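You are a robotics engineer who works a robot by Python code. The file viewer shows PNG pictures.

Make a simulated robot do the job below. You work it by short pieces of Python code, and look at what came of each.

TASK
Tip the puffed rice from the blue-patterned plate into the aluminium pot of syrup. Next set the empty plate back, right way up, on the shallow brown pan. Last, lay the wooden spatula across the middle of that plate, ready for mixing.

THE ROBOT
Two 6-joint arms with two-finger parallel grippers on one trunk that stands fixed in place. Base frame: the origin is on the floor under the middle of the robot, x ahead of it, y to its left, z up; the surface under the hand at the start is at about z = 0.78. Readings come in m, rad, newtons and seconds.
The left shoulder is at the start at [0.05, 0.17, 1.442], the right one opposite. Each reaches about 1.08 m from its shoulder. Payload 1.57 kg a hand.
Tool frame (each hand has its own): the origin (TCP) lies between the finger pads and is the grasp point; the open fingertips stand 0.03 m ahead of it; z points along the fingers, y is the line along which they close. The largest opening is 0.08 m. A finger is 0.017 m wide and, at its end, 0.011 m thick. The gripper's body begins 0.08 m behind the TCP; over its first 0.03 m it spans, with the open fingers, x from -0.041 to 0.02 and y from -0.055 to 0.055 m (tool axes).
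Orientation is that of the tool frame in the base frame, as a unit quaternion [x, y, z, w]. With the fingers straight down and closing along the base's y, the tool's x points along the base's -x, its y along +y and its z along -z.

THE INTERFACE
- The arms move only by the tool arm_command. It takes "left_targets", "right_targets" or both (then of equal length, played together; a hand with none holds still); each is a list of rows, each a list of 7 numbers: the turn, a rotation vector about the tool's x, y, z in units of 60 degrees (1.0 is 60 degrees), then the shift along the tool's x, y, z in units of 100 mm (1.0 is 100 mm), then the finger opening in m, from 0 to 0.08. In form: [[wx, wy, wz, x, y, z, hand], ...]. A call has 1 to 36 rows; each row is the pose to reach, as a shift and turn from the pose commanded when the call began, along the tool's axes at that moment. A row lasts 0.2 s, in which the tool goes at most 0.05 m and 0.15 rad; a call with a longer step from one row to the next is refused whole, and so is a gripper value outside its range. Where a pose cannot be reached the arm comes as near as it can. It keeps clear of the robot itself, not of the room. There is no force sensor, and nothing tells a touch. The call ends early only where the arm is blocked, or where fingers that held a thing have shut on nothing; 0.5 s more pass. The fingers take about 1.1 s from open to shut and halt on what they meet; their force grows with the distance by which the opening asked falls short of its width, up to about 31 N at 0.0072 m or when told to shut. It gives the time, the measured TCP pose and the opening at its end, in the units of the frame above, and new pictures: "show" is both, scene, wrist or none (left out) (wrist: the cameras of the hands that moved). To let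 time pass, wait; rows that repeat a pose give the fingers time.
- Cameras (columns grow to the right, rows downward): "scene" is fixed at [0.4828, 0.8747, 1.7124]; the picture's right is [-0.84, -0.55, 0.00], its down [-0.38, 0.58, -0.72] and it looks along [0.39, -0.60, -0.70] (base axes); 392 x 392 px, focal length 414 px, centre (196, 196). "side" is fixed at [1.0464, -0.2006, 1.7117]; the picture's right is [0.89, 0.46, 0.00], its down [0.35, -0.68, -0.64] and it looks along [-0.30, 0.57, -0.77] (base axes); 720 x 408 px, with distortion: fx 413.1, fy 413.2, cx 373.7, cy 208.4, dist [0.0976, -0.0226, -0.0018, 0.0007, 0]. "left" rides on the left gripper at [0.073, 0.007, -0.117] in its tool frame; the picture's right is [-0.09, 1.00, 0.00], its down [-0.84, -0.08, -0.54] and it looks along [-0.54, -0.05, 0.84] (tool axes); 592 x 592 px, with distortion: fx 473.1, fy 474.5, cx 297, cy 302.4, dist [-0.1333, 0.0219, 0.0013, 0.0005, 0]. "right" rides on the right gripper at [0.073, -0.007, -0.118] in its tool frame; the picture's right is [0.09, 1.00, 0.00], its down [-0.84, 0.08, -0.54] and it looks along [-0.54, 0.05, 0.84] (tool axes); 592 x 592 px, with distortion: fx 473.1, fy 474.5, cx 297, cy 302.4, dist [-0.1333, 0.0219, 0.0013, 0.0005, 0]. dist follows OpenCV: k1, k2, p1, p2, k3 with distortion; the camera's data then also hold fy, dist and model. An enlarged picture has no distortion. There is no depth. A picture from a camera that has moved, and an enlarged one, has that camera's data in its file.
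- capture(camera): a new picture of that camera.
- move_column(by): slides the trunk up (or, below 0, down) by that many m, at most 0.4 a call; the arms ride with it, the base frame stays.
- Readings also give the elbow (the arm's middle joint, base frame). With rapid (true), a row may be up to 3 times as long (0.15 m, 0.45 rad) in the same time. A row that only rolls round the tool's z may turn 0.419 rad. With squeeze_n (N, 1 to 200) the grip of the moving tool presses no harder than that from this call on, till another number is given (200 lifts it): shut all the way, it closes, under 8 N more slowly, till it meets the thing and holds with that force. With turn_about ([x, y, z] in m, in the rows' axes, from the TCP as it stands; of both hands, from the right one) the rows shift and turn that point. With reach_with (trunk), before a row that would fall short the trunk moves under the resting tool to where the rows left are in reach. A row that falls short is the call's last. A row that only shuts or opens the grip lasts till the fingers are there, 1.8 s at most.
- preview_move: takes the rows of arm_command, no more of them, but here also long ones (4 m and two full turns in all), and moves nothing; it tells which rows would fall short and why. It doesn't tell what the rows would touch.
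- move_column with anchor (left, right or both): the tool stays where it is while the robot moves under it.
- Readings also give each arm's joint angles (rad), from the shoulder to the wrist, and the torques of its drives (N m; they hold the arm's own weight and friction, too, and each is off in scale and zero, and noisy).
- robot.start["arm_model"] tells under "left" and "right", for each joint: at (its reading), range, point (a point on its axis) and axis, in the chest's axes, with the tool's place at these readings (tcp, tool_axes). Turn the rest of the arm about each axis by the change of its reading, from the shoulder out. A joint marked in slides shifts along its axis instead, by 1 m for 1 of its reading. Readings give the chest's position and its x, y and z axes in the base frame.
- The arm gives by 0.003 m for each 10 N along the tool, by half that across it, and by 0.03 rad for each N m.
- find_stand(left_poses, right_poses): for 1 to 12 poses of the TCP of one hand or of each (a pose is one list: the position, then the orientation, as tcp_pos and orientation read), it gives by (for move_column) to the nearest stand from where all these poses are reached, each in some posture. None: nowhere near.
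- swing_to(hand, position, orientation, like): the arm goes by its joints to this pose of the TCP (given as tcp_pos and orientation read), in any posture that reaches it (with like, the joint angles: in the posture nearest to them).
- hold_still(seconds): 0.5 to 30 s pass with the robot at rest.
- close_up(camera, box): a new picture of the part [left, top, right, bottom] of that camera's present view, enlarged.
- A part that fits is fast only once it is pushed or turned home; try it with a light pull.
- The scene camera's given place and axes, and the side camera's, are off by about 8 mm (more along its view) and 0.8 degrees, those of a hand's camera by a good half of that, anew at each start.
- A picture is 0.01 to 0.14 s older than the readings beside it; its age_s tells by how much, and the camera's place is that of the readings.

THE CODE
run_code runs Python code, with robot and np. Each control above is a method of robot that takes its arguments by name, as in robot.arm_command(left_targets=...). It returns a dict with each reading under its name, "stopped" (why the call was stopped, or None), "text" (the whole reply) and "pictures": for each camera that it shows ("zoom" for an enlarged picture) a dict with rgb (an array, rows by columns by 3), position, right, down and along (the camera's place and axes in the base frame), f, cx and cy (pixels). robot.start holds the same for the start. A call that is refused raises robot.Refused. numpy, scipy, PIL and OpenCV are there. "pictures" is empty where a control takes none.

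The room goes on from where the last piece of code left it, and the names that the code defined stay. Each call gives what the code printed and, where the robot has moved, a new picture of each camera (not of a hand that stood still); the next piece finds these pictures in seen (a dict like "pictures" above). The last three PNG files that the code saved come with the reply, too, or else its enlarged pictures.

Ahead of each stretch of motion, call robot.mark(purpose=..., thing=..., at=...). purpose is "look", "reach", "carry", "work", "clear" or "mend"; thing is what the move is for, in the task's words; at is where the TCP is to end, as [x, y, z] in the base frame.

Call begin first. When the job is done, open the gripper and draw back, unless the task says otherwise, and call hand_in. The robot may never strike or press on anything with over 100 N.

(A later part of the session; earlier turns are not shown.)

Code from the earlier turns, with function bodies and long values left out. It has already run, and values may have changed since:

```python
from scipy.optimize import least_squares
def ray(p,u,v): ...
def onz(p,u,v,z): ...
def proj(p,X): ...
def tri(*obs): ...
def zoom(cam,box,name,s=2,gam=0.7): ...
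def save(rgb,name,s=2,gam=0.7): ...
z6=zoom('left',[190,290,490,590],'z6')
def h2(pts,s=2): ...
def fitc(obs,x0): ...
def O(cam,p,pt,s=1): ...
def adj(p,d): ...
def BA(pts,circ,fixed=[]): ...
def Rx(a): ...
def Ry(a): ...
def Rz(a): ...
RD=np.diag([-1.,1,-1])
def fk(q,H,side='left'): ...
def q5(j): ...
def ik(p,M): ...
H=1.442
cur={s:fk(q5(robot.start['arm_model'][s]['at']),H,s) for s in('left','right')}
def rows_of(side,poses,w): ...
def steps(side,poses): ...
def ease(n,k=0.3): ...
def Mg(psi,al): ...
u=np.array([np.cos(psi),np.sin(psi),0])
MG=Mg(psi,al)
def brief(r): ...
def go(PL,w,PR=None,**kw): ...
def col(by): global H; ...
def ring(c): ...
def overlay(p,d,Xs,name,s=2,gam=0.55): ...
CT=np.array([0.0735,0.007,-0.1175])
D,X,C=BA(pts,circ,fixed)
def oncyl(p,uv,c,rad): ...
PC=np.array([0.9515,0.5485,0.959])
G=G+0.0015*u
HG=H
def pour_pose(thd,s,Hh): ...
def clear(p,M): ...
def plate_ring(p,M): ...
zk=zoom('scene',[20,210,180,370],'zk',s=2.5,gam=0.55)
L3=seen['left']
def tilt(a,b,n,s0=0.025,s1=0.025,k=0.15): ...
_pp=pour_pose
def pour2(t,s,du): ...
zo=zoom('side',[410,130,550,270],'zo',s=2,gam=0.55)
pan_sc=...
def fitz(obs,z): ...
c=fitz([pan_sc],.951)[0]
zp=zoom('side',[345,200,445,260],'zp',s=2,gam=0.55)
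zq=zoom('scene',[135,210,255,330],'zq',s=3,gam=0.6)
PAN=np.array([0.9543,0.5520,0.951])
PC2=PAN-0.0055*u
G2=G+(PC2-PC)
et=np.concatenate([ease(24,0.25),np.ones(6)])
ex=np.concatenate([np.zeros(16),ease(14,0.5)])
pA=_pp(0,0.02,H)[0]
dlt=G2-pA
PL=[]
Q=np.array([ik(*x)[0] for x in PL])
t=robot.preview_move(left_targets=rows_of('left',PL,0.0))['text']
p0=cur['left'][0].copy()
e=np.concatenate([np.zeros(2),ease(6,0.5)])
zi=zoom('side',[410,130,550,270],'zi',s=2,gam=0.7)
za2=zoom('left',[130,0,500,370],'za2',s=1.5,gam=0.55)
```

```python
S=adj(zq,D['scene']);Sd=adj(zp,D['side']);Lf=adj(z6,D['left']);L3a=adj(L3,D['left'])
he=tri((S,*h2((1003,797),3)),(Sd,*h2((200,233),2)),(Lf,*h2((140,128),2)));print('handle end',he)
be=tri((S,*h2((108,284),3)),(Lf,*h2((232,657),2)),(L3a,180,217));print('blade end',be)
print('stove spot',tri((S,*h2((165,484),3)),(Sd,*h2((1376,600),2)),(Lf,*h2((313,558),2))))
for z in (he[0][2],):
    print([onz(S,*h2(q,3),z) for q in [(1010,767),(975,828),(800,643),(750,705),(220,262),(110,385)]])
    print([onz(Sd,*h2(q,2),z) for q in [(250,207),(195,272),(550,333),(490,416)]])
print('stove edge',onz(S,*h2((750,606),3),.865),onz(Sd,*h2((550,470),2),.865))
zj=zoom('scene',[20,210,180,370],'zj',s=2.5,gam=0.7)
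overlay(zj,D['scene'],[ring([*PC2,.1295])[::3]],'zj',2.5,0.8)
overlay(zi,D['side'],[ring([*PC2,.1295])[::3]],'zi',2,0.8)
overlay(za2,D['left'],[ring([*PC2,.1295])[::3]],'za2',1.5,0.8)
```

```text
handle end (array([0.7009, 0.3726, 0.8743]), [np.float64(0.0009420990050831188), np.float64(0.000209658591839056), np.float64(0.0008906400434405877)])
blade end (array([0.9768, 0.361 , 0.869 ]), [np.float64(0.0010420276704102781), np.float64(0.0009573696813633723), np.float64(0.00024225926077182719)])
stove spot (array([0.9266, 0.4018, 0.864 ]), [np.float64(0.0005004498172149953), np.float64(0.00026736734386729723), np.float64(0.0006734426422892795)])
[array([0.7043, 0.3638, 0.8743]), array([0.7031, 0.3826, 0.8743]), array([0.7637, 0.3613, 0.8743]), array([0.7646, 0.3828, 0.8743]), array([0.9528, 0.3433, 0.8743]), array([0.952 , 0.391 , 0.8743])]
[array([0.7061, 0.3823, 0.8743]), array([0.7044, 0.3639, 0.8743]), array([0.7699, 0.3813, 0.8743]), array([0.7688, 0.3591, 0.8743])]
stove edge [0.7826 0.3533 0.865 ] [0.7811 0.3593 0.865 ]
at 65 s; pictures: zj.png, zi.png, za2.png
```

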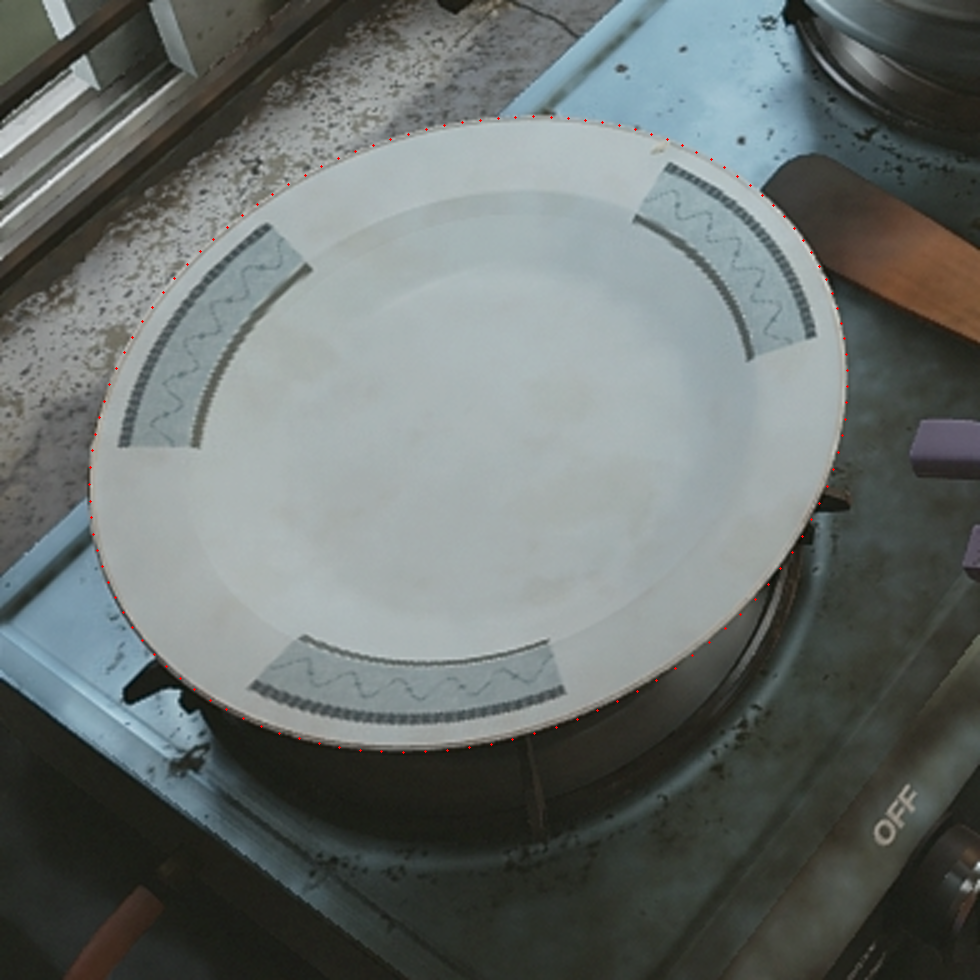

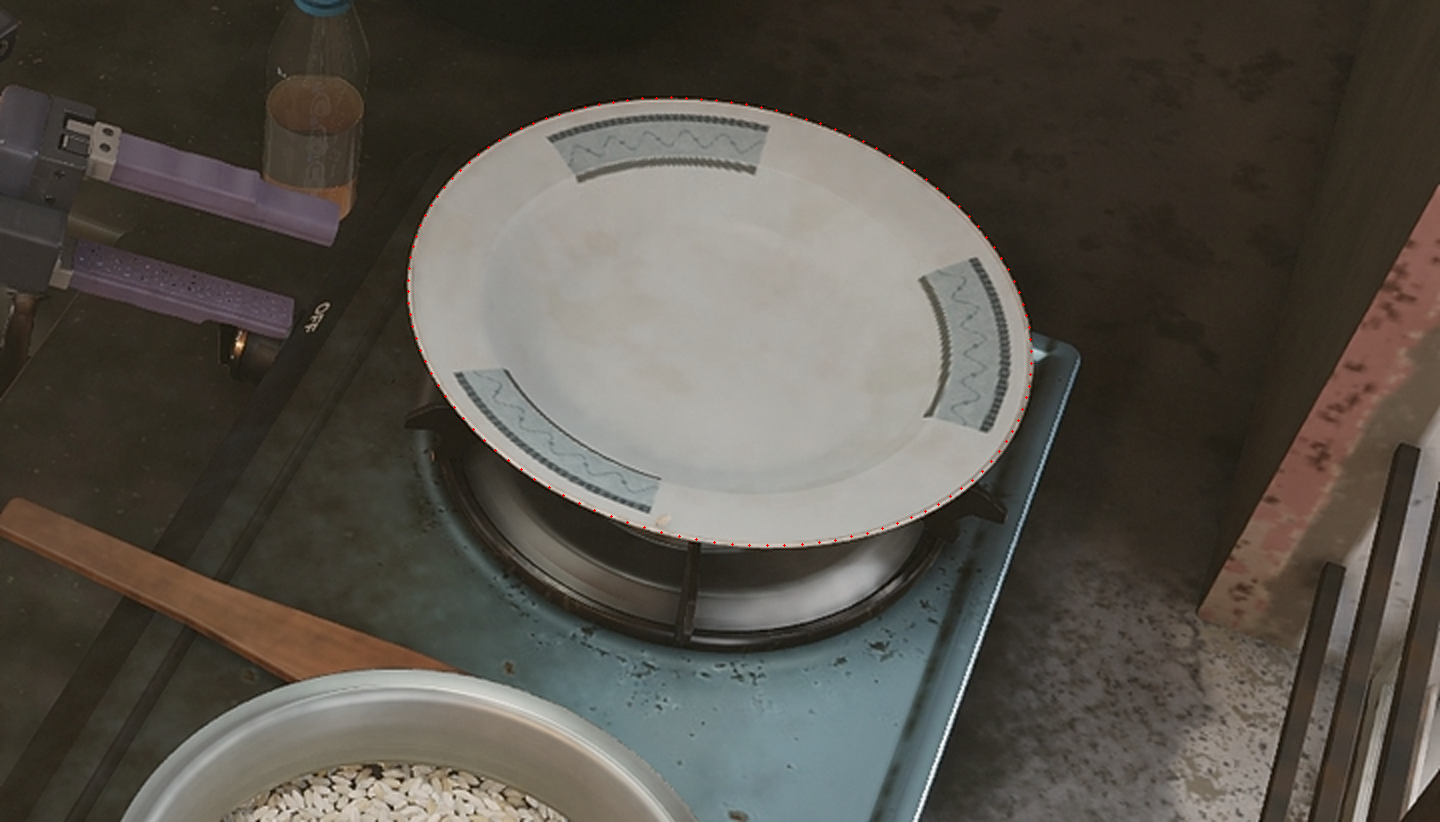

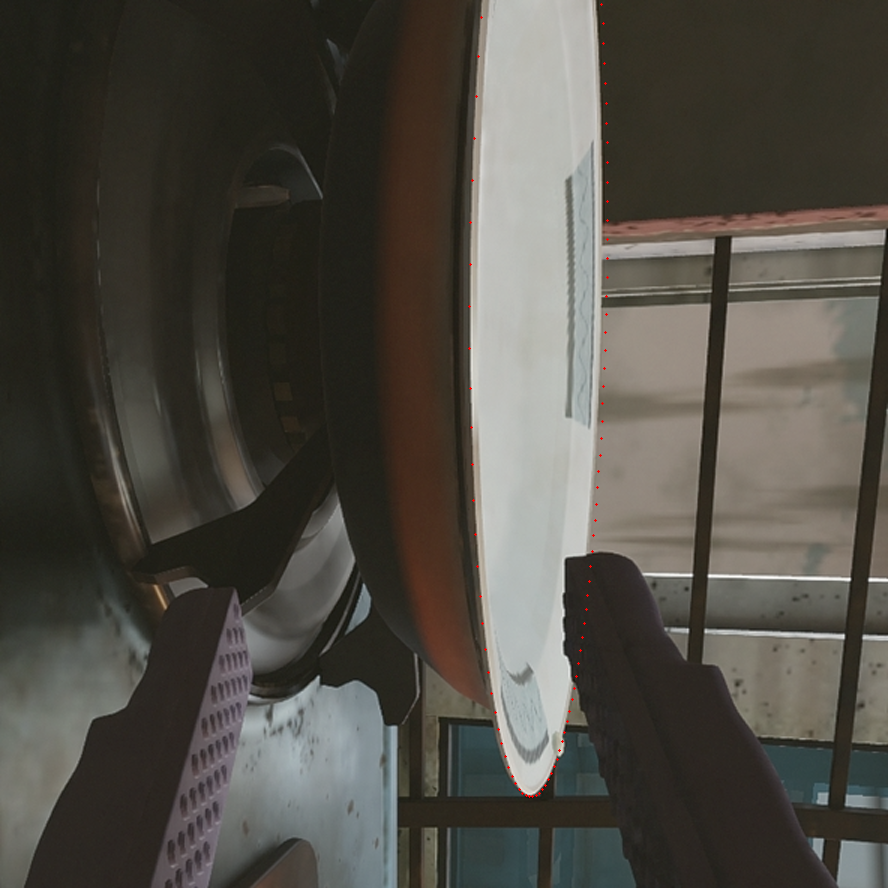

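```python
HE=np.array([0.701,0.3728,0.870]);BE=np.array([0.977,0.3628,0.867])
yaw=np.arctan2(*(BE-HE)[1::-1]);MS=Rz(yaw)@Ry(-np.radians(15))@RD
gp=HE+(BE-HE)*(0.761-0.701)/0.276;gp[2]=0.870
GS=gp+(0.008-0.03)*MS[:,2]
qs,HS=ik(GS,MS);print(GS,qs,HS)
H1=HS+0.045
q0=ik(*cur['left'])[0]
PL=[fk(q0+(qs-q0)*t,H1) for t in ease(15,0.2)]
for p,M in PL[::2]:
    tp=p+0.03*M[:,2];print(tp,np.linalg.norm((tp-PC2)[:2]).round(3),p+M@CT)
assert min(np.linalg.norm((p+0.03*M[:,2]-PC2)[:2]) for p,M in PL if (p+0.03*M[:,2])[2]<1.01)>0.175
robot.mark(purpose='reach',thing='wooden spatula',at=GS.tolist())
r=col(H1-H)
print(steps('left',PL))
t=robot.preview_move(left_targets=rows_of('left',PL,0.05))['text'];print(t)
if 'every row' in t:
    r=go(PL,0.05)
    zr=zoom('left',[130,100,480,450],'zr',s=1.5,gam=0.7)
    overlay(zr,D['left'],[np.linspace(HE+[0,0,.004],BE+[0,0,.002],40),[GS+MS@[a*.0085,b*.025,.03] for a in (1,-1) for b in (1,-1)]],'zr',1.5,0.7)
```

```text
[0.7553 0.3708 0.8913] [ 0.3033  0.2794  0.089  -1.3243 -0.3505] 1.1037540499619545
[0.7914 0.4892 1.0771] 0.169 [0.635  0.5119 1.1241]
[0.8017 0.4713 1.0462] 0.167 [0.6484 0.5021 1.0987]
[0.8074 0.4502 1.0112] 0.173 [0.658  0.486  1.0715]
[0.8063 0.4299 0.9795] 0.187 [0.6615 0.4662 1.0497]
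[0.7994 0.4108 0.952 ] 0.205 [0.6606 0.4436 1.0349]
[0.7874 0.3933 0.9295] 0.225 [0.6575 0.4191 1.0278]
[0.7718 0.3777 0.9131] 0.247 [0.6547 0.394  1.0282]
[0.7631 0.3706 0.9073] 0.259 [0.6542 0.3815 1.0307]
{'stopped': None, 't': 67.5, 'left_tcp_pos': [0.7606, 0.4818, 1.0876], 'left_orientation': [0.455, 0.653, 0.497, 0.347], 'left_width': 0.0505, 'left_joint angles': [0.436, 0.0, 0.077, 0.089, 0.293, -0.281, -1.874], 'left_joint torques': [-0.2, -0.02, -0.46, -0.01, 0.11, 0.68, -0.08], 'right_tcp_pos': [0.4807, -0.1709, 0.9262], 'trunk travel left (down, up)': [-0.654, 0.316], 'chest position': [-0.0002, 0.0009, 1.1465]}
err [-0.0016 -0.0003 -0.0024] H 1.1487540499619544
(np.float64(0.019073710315331695), 0.1322388973349798)
every row is in reach
{'stopped': None, 't': 70.9, 'left_tcp_pos': [0.7547, 0.3713, 0.9353], 'left_orientation': [0.019, 0.991, -0.004, 0.13], 'left_width': 0.0505, 'left_joint angles': [0.305, 0.0, 0.134, 0.145, 0.091, -1.325, -0.354], 'left_joint torques': [-0.61, 0.04, -0.85, -0.31, 0.0, 0.1, 0.06], 'right_tcp_pos': [0.4811, -0.1714, 0.9275], 'trunk travel left (down, up)': [-0.654, 0.316], 'chest position': [0.0005, 0.001, 1.1485]}
err [-0.0006  0.0005 -0.001 ] [-0.003   0.001  -0.0025]
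at 71 s; pictures: scene, right, left, side, zr.png
```

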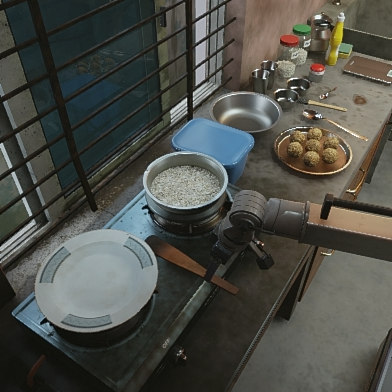

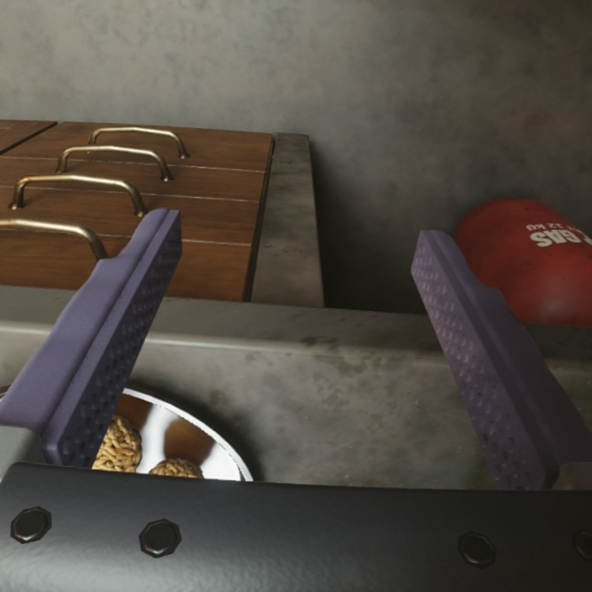

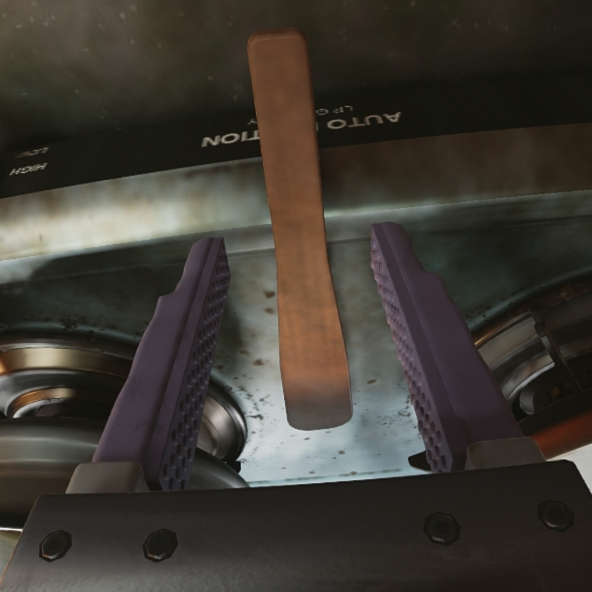

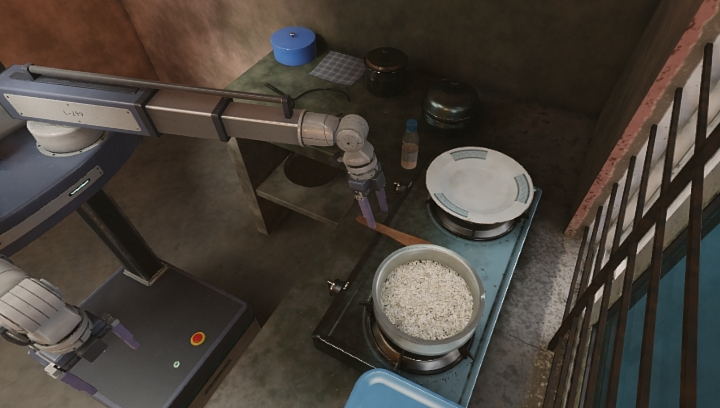

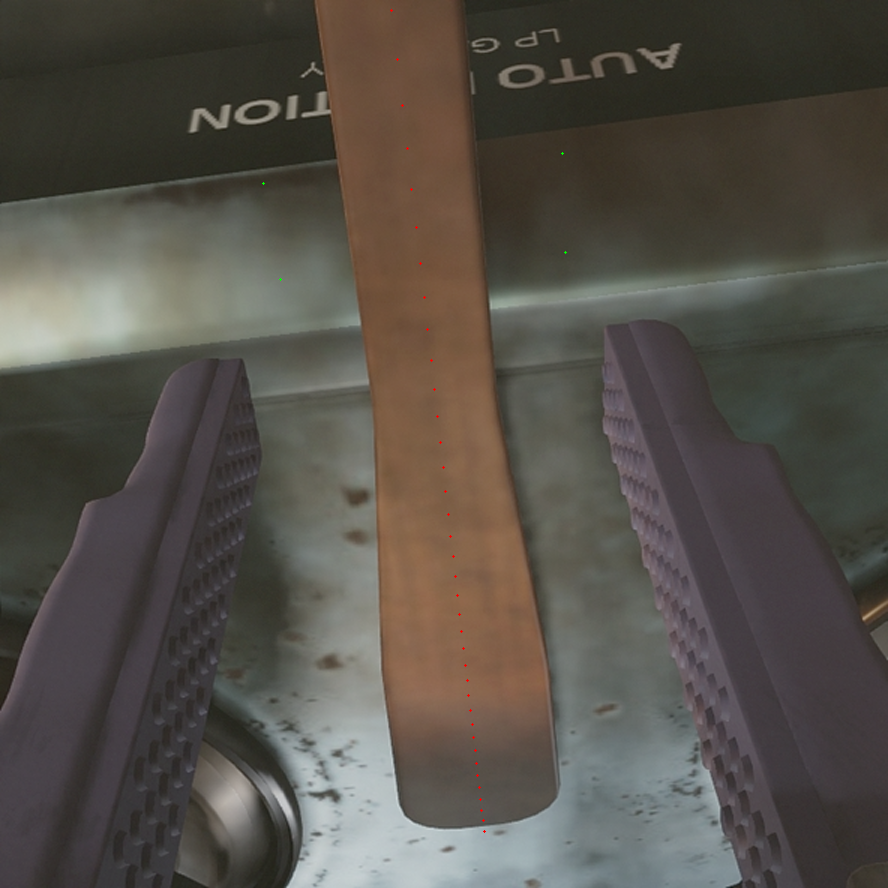

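```python
L4=adj(seen['left'],D['left'])
he2=tri((S,*h2((1003,797),3)),(Sd,*h2((200,233),2)),(L4,276,35));print(he2)
print(tri((S,*h2((108,284),3)),(L4,319,429),(L3a,180,217)))
assert abs(he2[0][2]-0.874)<0.003
r=col(-0.044)
GS=cur['left'][0].copy()
r=go([(GS,MS)],0.0,squeeze_n=25)
zr=zoom('left',[130,100,500,470],'zr',s=1.5,gam=0.7)
zp2=zoom('side',[345,195,445,255],'zp2',s=1.5,gam=0.55)
```

```text
(array([0.701 , 0.3723, 0.8748]), [np.float64(0.0005432788529847427), np.float64(0.00018780986278648848), np.float64(0.0004943578759638287)])
(array([0.9772, 0.361 , 0.8675]), [np.float64(0.0003677120206307059), np.float64(0.0005614338522623772), np.float64(0.0008940143824835987)])
{'stopped': None, 't': 72.1, 'left_tcp_pos': [0.7552, 0.372, 0.8911], 'left_orientation': [0.02, 0.991, -0.004, 0.13], 'left_width': 0.0505, 'left_joint angles': [0.304, 0.0, 0.134, 0.145, 0.091, -1.325, -0.354], 'left_joint torques': [0.23, -0.03, 0.25, 0.01, 0.05, 0.11, 0.0], 'right_tcp_pos': [0.4806, -0.171, 0.8836], 'trunk travel left (down, up)': [-0.61, 0.36], 'chest position': [0.0003, 0.0013, 1.1046]}
err [-0.0001  0.0012 -0.0012] H 1.1047540499619544
{'stopped': None, 't': 73.7, 'left_tcp_pos': [0.7548, 0.3717, 0.8911], 'left_orientation': [0.02, 0.991, -0.002, 0.132], 'left_width': 0.0217, 'left_joint angles': [0.304, 0.0, 0.133, 0.145, 0.089, -1.321, -0.354], 'left_joint torques': [0.17, 0.04, 0.19, 0.2, 0.1, 0.26, -0.06], 'right_tcp_pos': [0.4806, -0.1709, 0.8835], 'trunk travel left (down, up)': [-0.61, 0.36], 'chest position': [0.0004, 0.0013, 1.1046]}
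err [-0.0005  0.0009 -0.0012] [ 0.0012 -0.0031 -0.004 ]
at 74 s; pictures: scene, right, left, side, zr.png, zp2.png
```

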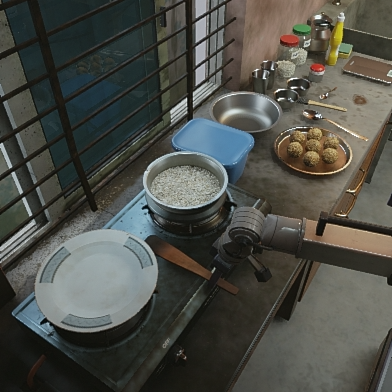

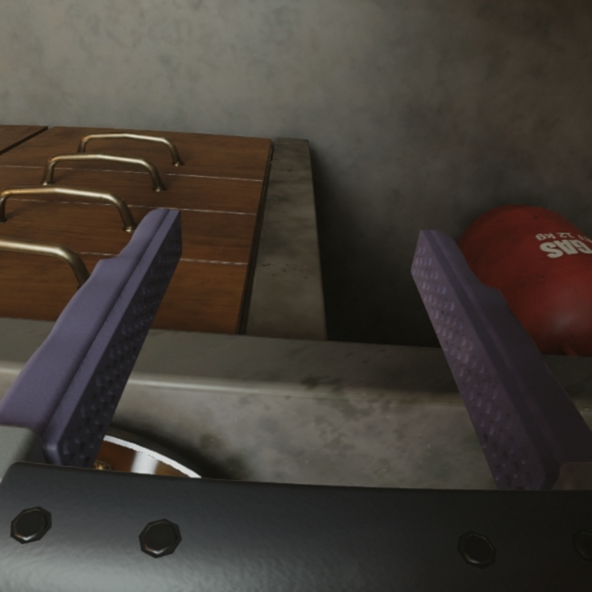

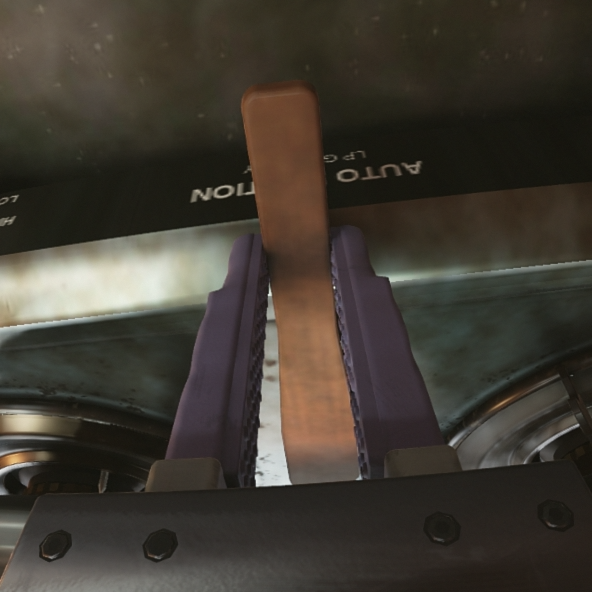

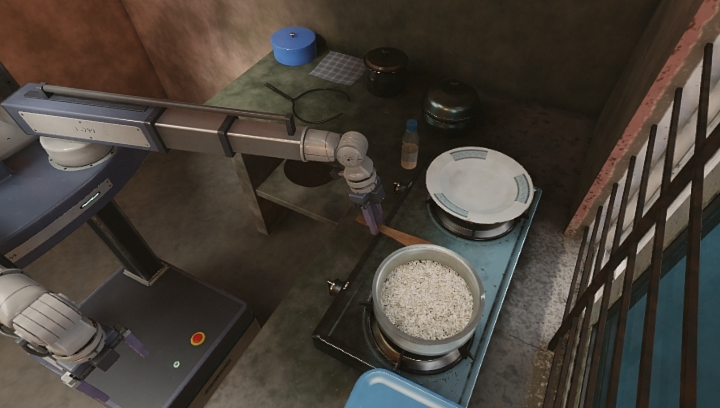

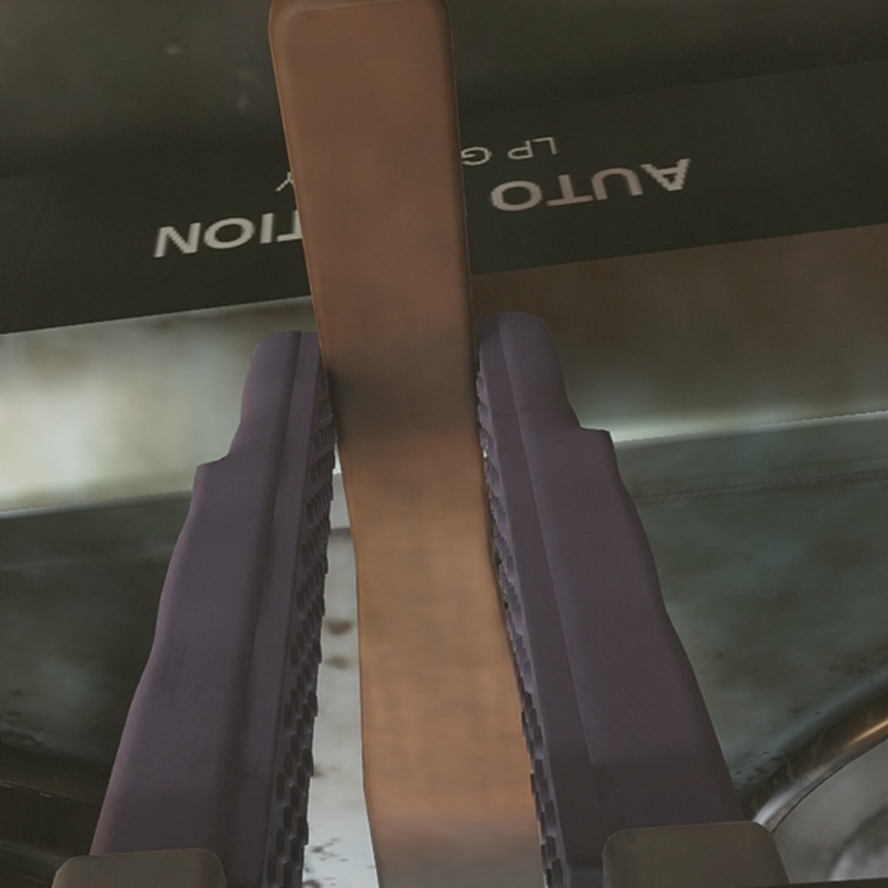

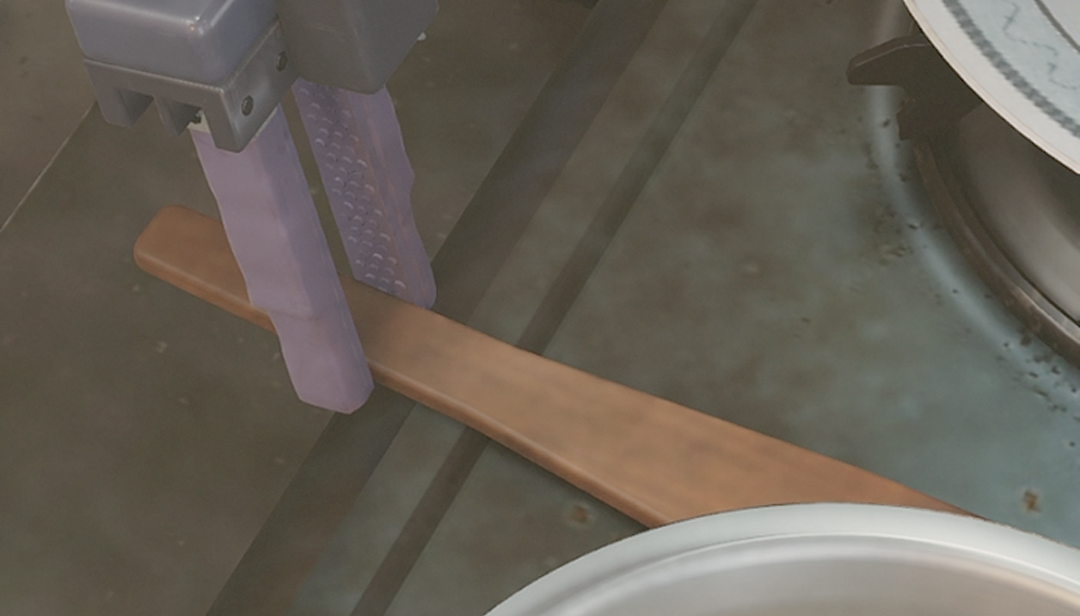

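```python
HEt=np.array([0.701,0.3728,0.8745])-GS;BEt=np.array([0.977,0.3620,0.868])-GS
mid=GS+(HEt+BEt)/2
GP=GS+np.array([0.9497,0.5503,0])-mid;GP[2]=GS[2]+0.0965
robot.mark(purpose='carry',thing='wooden spatula across the middle of the plate',at=GP.tolist())
r=col(0.125)
p=cur['left'][0]
zs1=zoom('side',[340,150,520,260],'zs1',s=2,gam=0.7)
zs2=zoom('scene',[105,170,265,330],'zs2',s=2.5,gam=0.7)
overlay(zs1,D['side'],[np.linspace(p+HEt,p+BEt,30)],'zs1',2,0.7)
overlay(zs2,D['scene'],[np.linspace(p+HEt,p+BEt,30)],'zs2',2.5,0.7)
```

```text
{'stopped': None, 't': 75.7, 'left_tcp_pos': [0.7549, 0.372, 1.0158], 'left_orientation': [0.02, 0.991, -0.002, 0.132], 'left_width': 0.0217, 'left_joint angles': [0.304, 0.0, 0.133, 0.145, 0.089, -1.321, -0.354], 'left_joint torques': [-0.11, -0.05, -0.54, -0.16, 0.08, 0.26, 0.01], 'right_tcp_pos': [0.4801, -0.1701, 1.0086], 'trunk travel left (down, up)': [-0.735, 0.235], 'chest position': [0.0, 0.0007, 1.2292]}
err [-0.0004  0.0012 -0.0015] H 1.2297540499619544
at 76 s; pictures: scene, right, left, side, zs1.png, zs2.png
```

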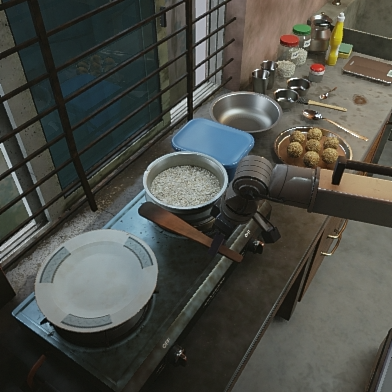

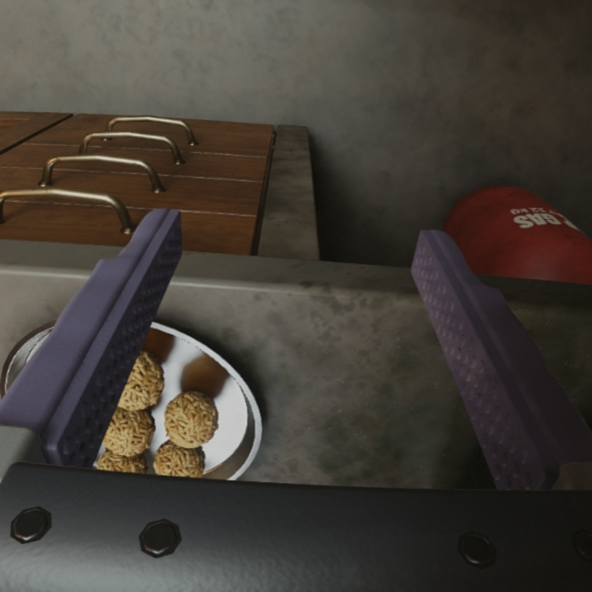

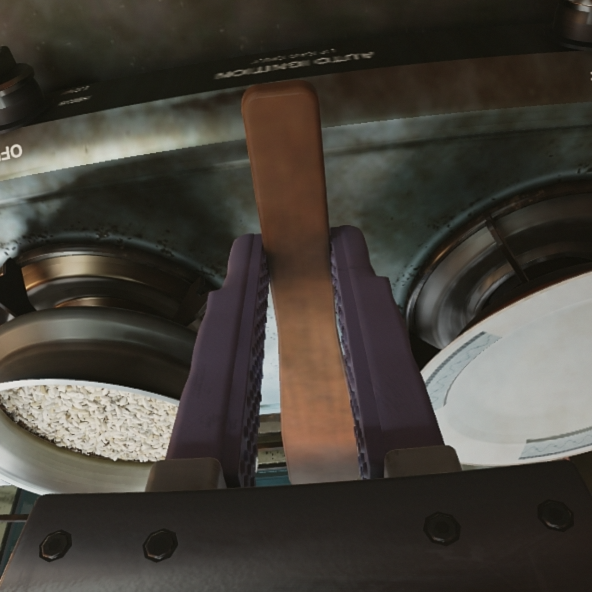

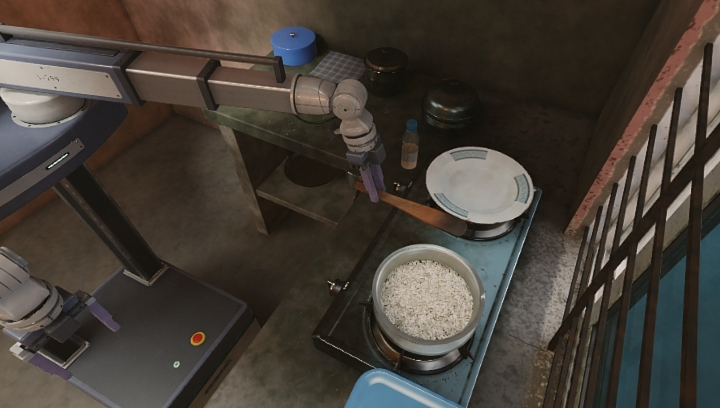

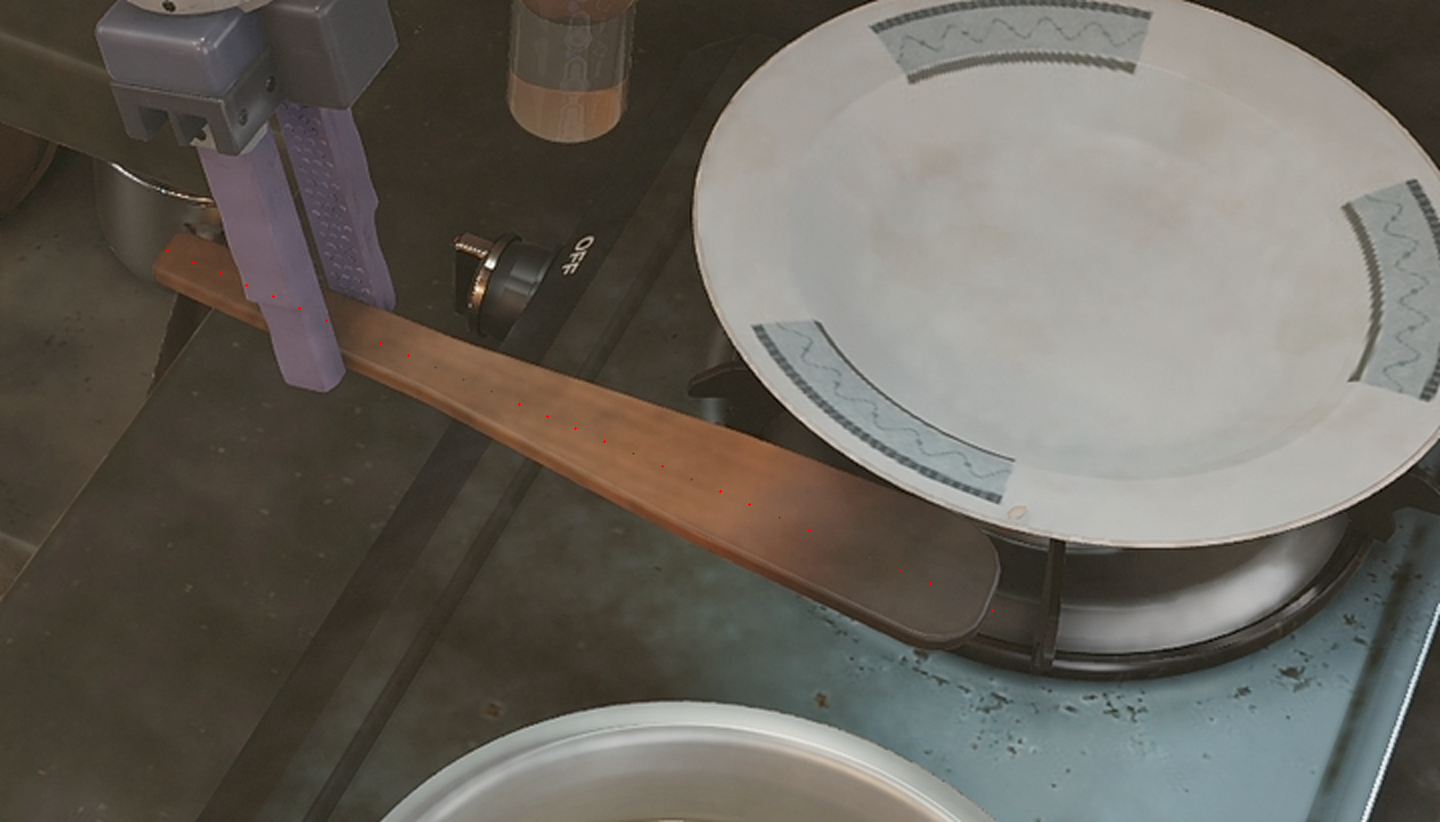

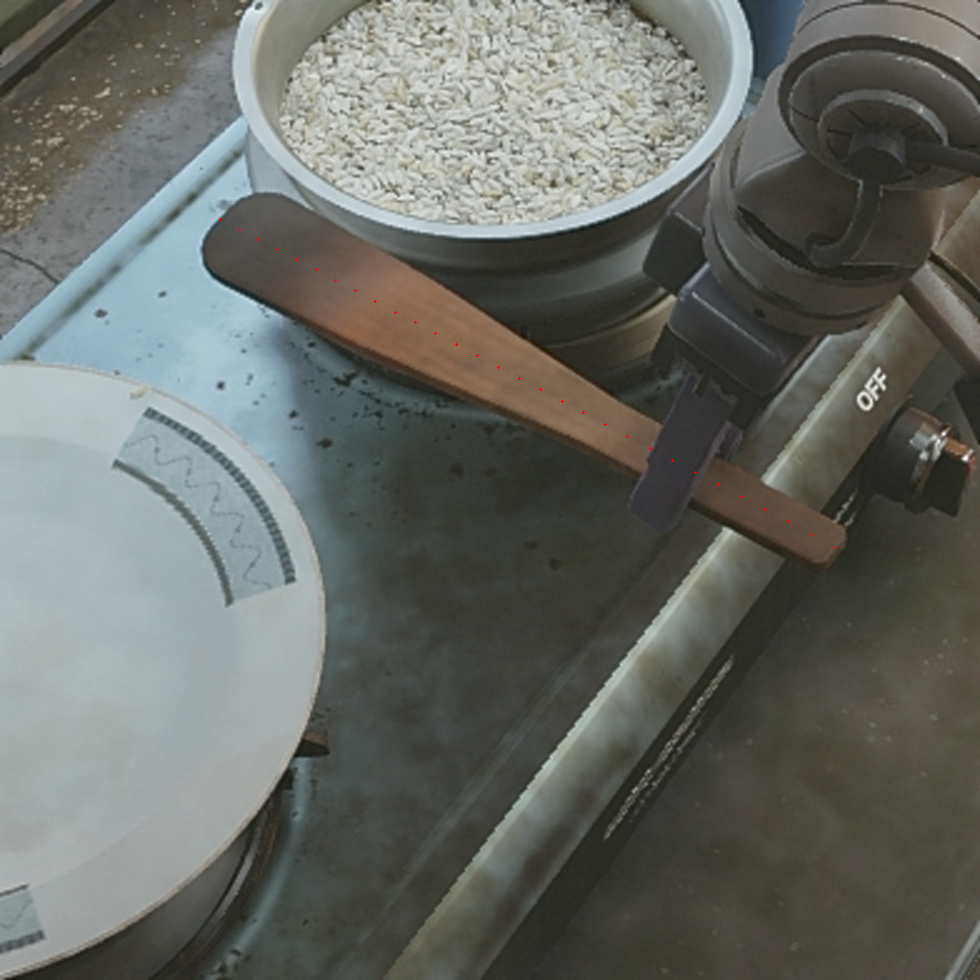

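```python
b=tri((adj(zs1,D['side']),*h2((985,603),2)),(adj(zs2,D['scene']),*h2((220,221),2.5)));print(b,b[0]-p,BEt)
BEt=b[0]-p
mid=GS+(HEt+BEt)/2
GP=GS+np.array([0.9497,0.5503,0])-mid;GP[2]=p[2]
PL=[(p+(GP-p)*t,MS) for t in ease(11,0.45)]
print(steps('left',PL),ik(*PL[-1]))
t=robot.preview_move(left_targets=rows_of('left',PL,0.0))['text'];print(t)
if 'every row' in t:
    r=go(PL,0.0)
    r=col(0.0985-0.125)
    p=cur['left'][0]
    zs1=zoom('side',[400,130,560,240],'zs1',s=2,gam=0.7)
    zs2=zoom('scene',[20,210,180,370],'zs2',s=2.5,gam=0.7)
    zr=zoom('left',[150,50,450,350],'zr',s=1.5,gam=0.7)
```

```text
(array([0.9751, 0.3634, 0.9938]), [np.float64(0.0007293751360556179), np.float64(0.0007293751360556702)]) [ 0.2198 -0.0075 -0.0235] [ 0.2217 -0.0088 -0.0243]
(np.float64(0.02876451102935741), 0.0) (array([ 0.469 ,  0.4521,  0.129 , -1.3423, -0.52  ]), np.float64(1.2297540499619544))
every row is in reach
{'stopped': None, 't': 78.1, 'left_tcp_pos': [0.8666, 0.5534, 1.0156], 'left_orientation': [0.02, 0.991, -0.002, 0.132], 'left_width': 0.0217, 'left_joint angles': [0.469, 0.0, 0.22, 0.23, 0.129, -1.339, -0.524], 'left_joint torques': [0.12, 0.01, -0.91, -0.29, 0.05, 0.14, 0.0], 'right_tcp_pos': [0.4802, -0.1698, 1.0086], 'trunk travel left (down, up)': [-0.735, 0.235], 'chest position': [0.0001, 0.001, 1.2292]}
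err [-0.0004  0.0003 -0.0017] [ 0.0012 -0.0031 -0.004 ]
{'stopped': None, 't': 79.2, 'left_tcp_pos': [0.866, 0.5545, 0.989], 'left_orientation': [0.02, 0.991, -0.002, 0.132], 'left_width': 0.0217, 'left_joint angles': [0.469, 0.0, 0.22, 0.23, 0.129, -1.339, -0.525], 'left_joint torques': [-0.07, -0.02, 0.05, 0.27, 0.09, 0.18, 0.03], 'right_tcp_pos': [0.4804, -0.1689, 0.981], 'trunk travel left (down, up)': [-0.708, 0.262], 'chest position': [0.0013, 0.0003, 1.2021]}
err [-0.001   0.0014 -0.0018] H 1.2032540499619544
at 79 s; pictures: scene, right, left, side, zs1.png, zs2.png, zr.png
```

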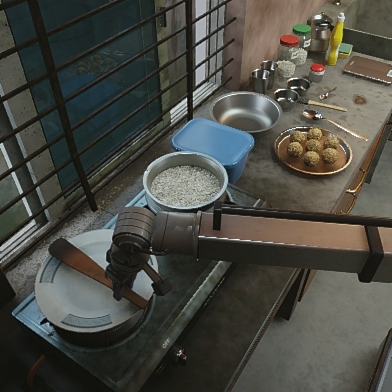

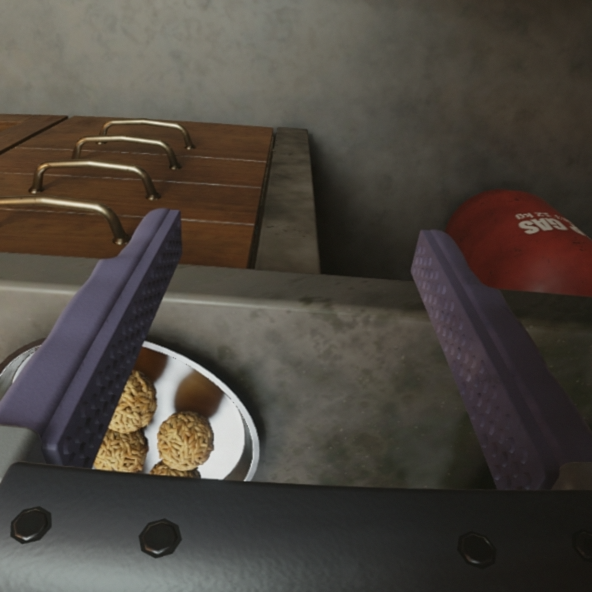

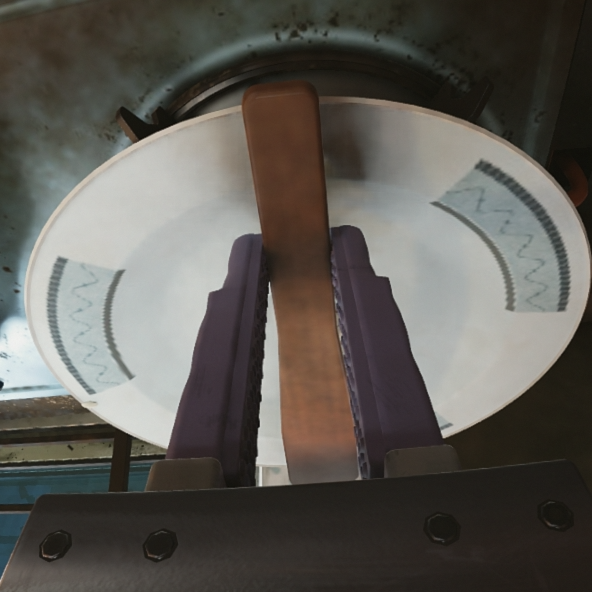

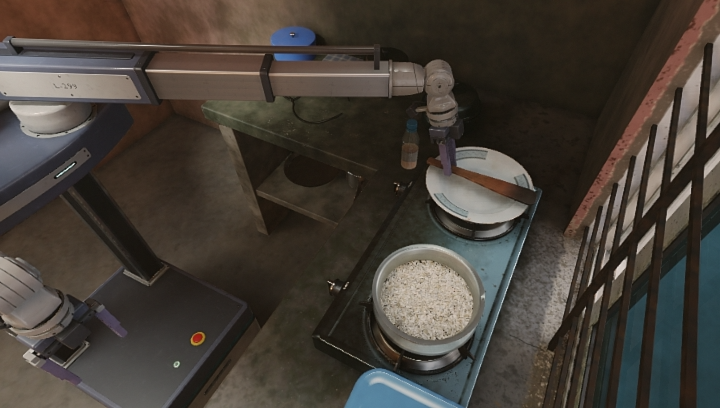

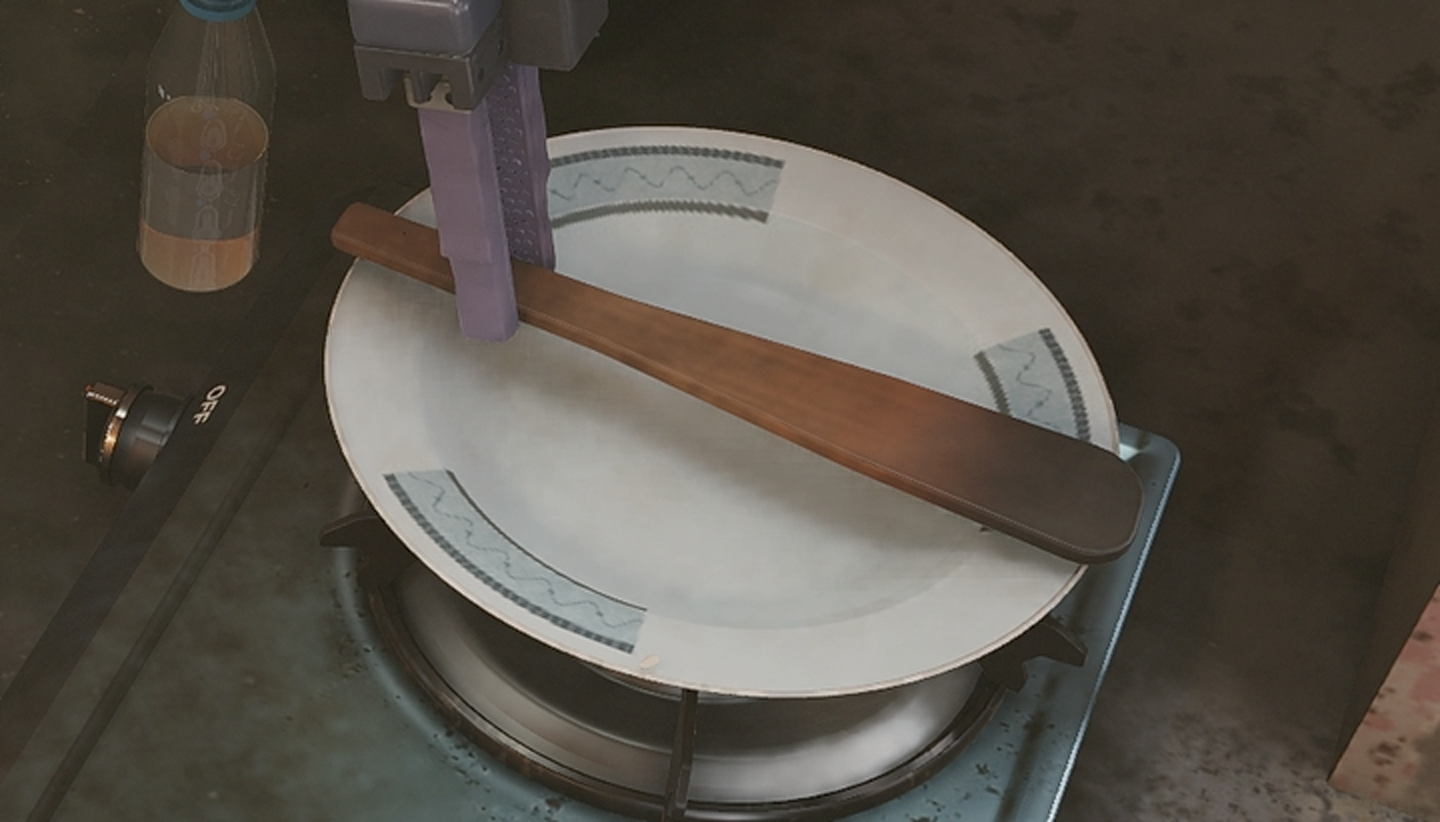

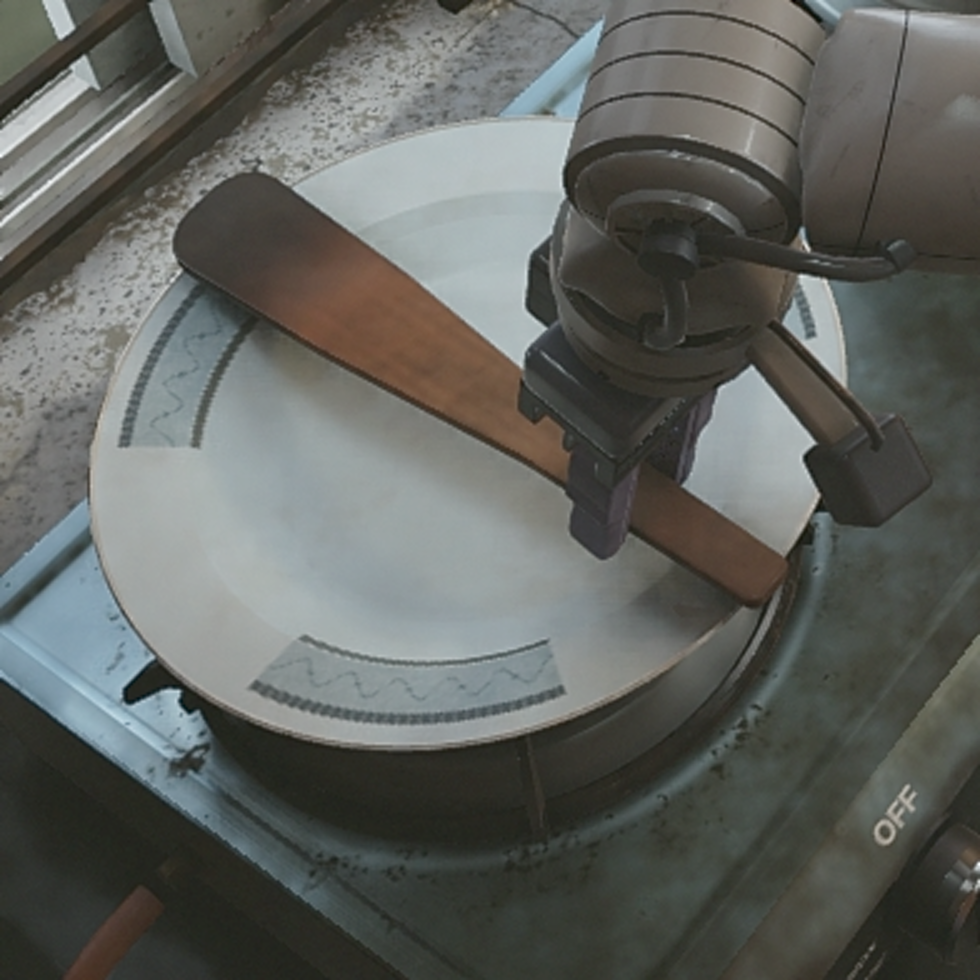

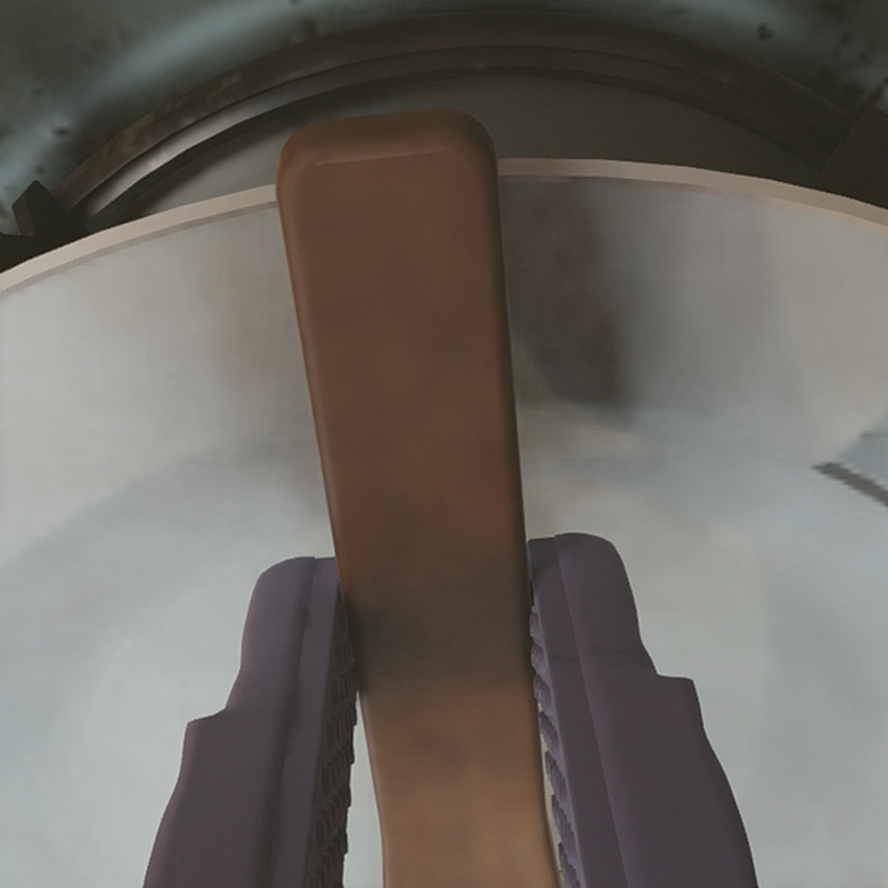

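```python
p=cur['left'][0].copy()
back=np.array([-0.13,-0.066,0])
robot.mark(purpose='clear',thing='wooden spatula on the plate',at=(p+back+[0,0,0.12]).tolist())
r=go([(p,MS),(p,MS)],[0.028,0.042])
r=col(0.12)
p=cur['left'][0].copy();e=ease(7,0.5)
r=go([(p+back*t,MS) for t in e],0.042+0.038*np.minimum(e,1)*0.999)
zs1=zoom('side',[400,130,560,240],'zs1',s=2,gam=0.7)
zs2=zoom('scene',[20,210,180,370],'zs2',s=2.5,gam=0.7)
zs3=zoom('side',[310,225,560,405],'zs3',s=2,gam=0.6)
```

```text
{'stopped': None, 't': 80.2, 'left_tcp_pos': [0.8667, 0.5527, 0.9896], 'left_orientation': [0.019, 0.991, -0.002, 0.13], 'left_width': 0.0421, 'left_joint angles': [0.469, 0.0, 0.22, 0.232, 0.127, -1.342, -0.524], 'left_joint torques': [0.29, -0.06, -0.27, -0.04, 0.13, 0.2, -0.06], 'right_tcp_pos': [0.4802, -0.169, 0.981], 'trunk travel left (down, up)': [-0.708, 0.262], 'chest position': [0.0013, 0.0003, 1.2021]}
err [-0.0003 -0.0004 -0.0012] [ 0.001   0.0009 -0.002 ]
{'stopped': None, 't': 82.2, 'left_tcp_pos': [0.8668, 0.5537, 1.1082], 'left_orientation': [0.019, 0.991, -0.002, 0.13], 'left_width': 0.0421, 'left_joint angles': [0.469, 0.0, 0.22, 0.23, 0.129, -1.34, -0.524], 'left_joint torques': [0.24, -0.02, -0.78, -0.09, 0.11, 0.19, 0.0], 'right_tcp_pos': [0.4799, -0.1692, 1.1023], 'trunk travel left (down, up)': [-0.828, 0.142], 'chest position': [0.0005, 0.0011, 1.3216]}
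err [-0.0002  0.0006 -0.0026] H 1.3232540499619545
{'stopped': None, 't': 83.9, 'left_tcp_pos': [0.7355, 0.4874, 1.11], 'left_orientation': [0.02, 0.991, -0.002, 0.134], 'left_width': 0.0779, 'left_joint angles': [0.471, 0.0, 0.147, 0.157, 0.131, -1.335, -0.525], 'left_joint torques': [0.19, -0.01, 0.55, 0.32, 0.1, 0.09, -0.05], 'right_tcp_pos': [0.4807, -0.1706, 1.1018], 'trunk travel left (down, up)': [-0.828, 0.142], 'chest position': [0.0008, -0.0002, 1.3225]}
err [-0.0015  0.0003 -0.0008] [ 0.0011 -0.007  -0.004 ]
at 84 s; pictures: scene, right, left, side, zs1.png, zs2.png, zs3.png
```

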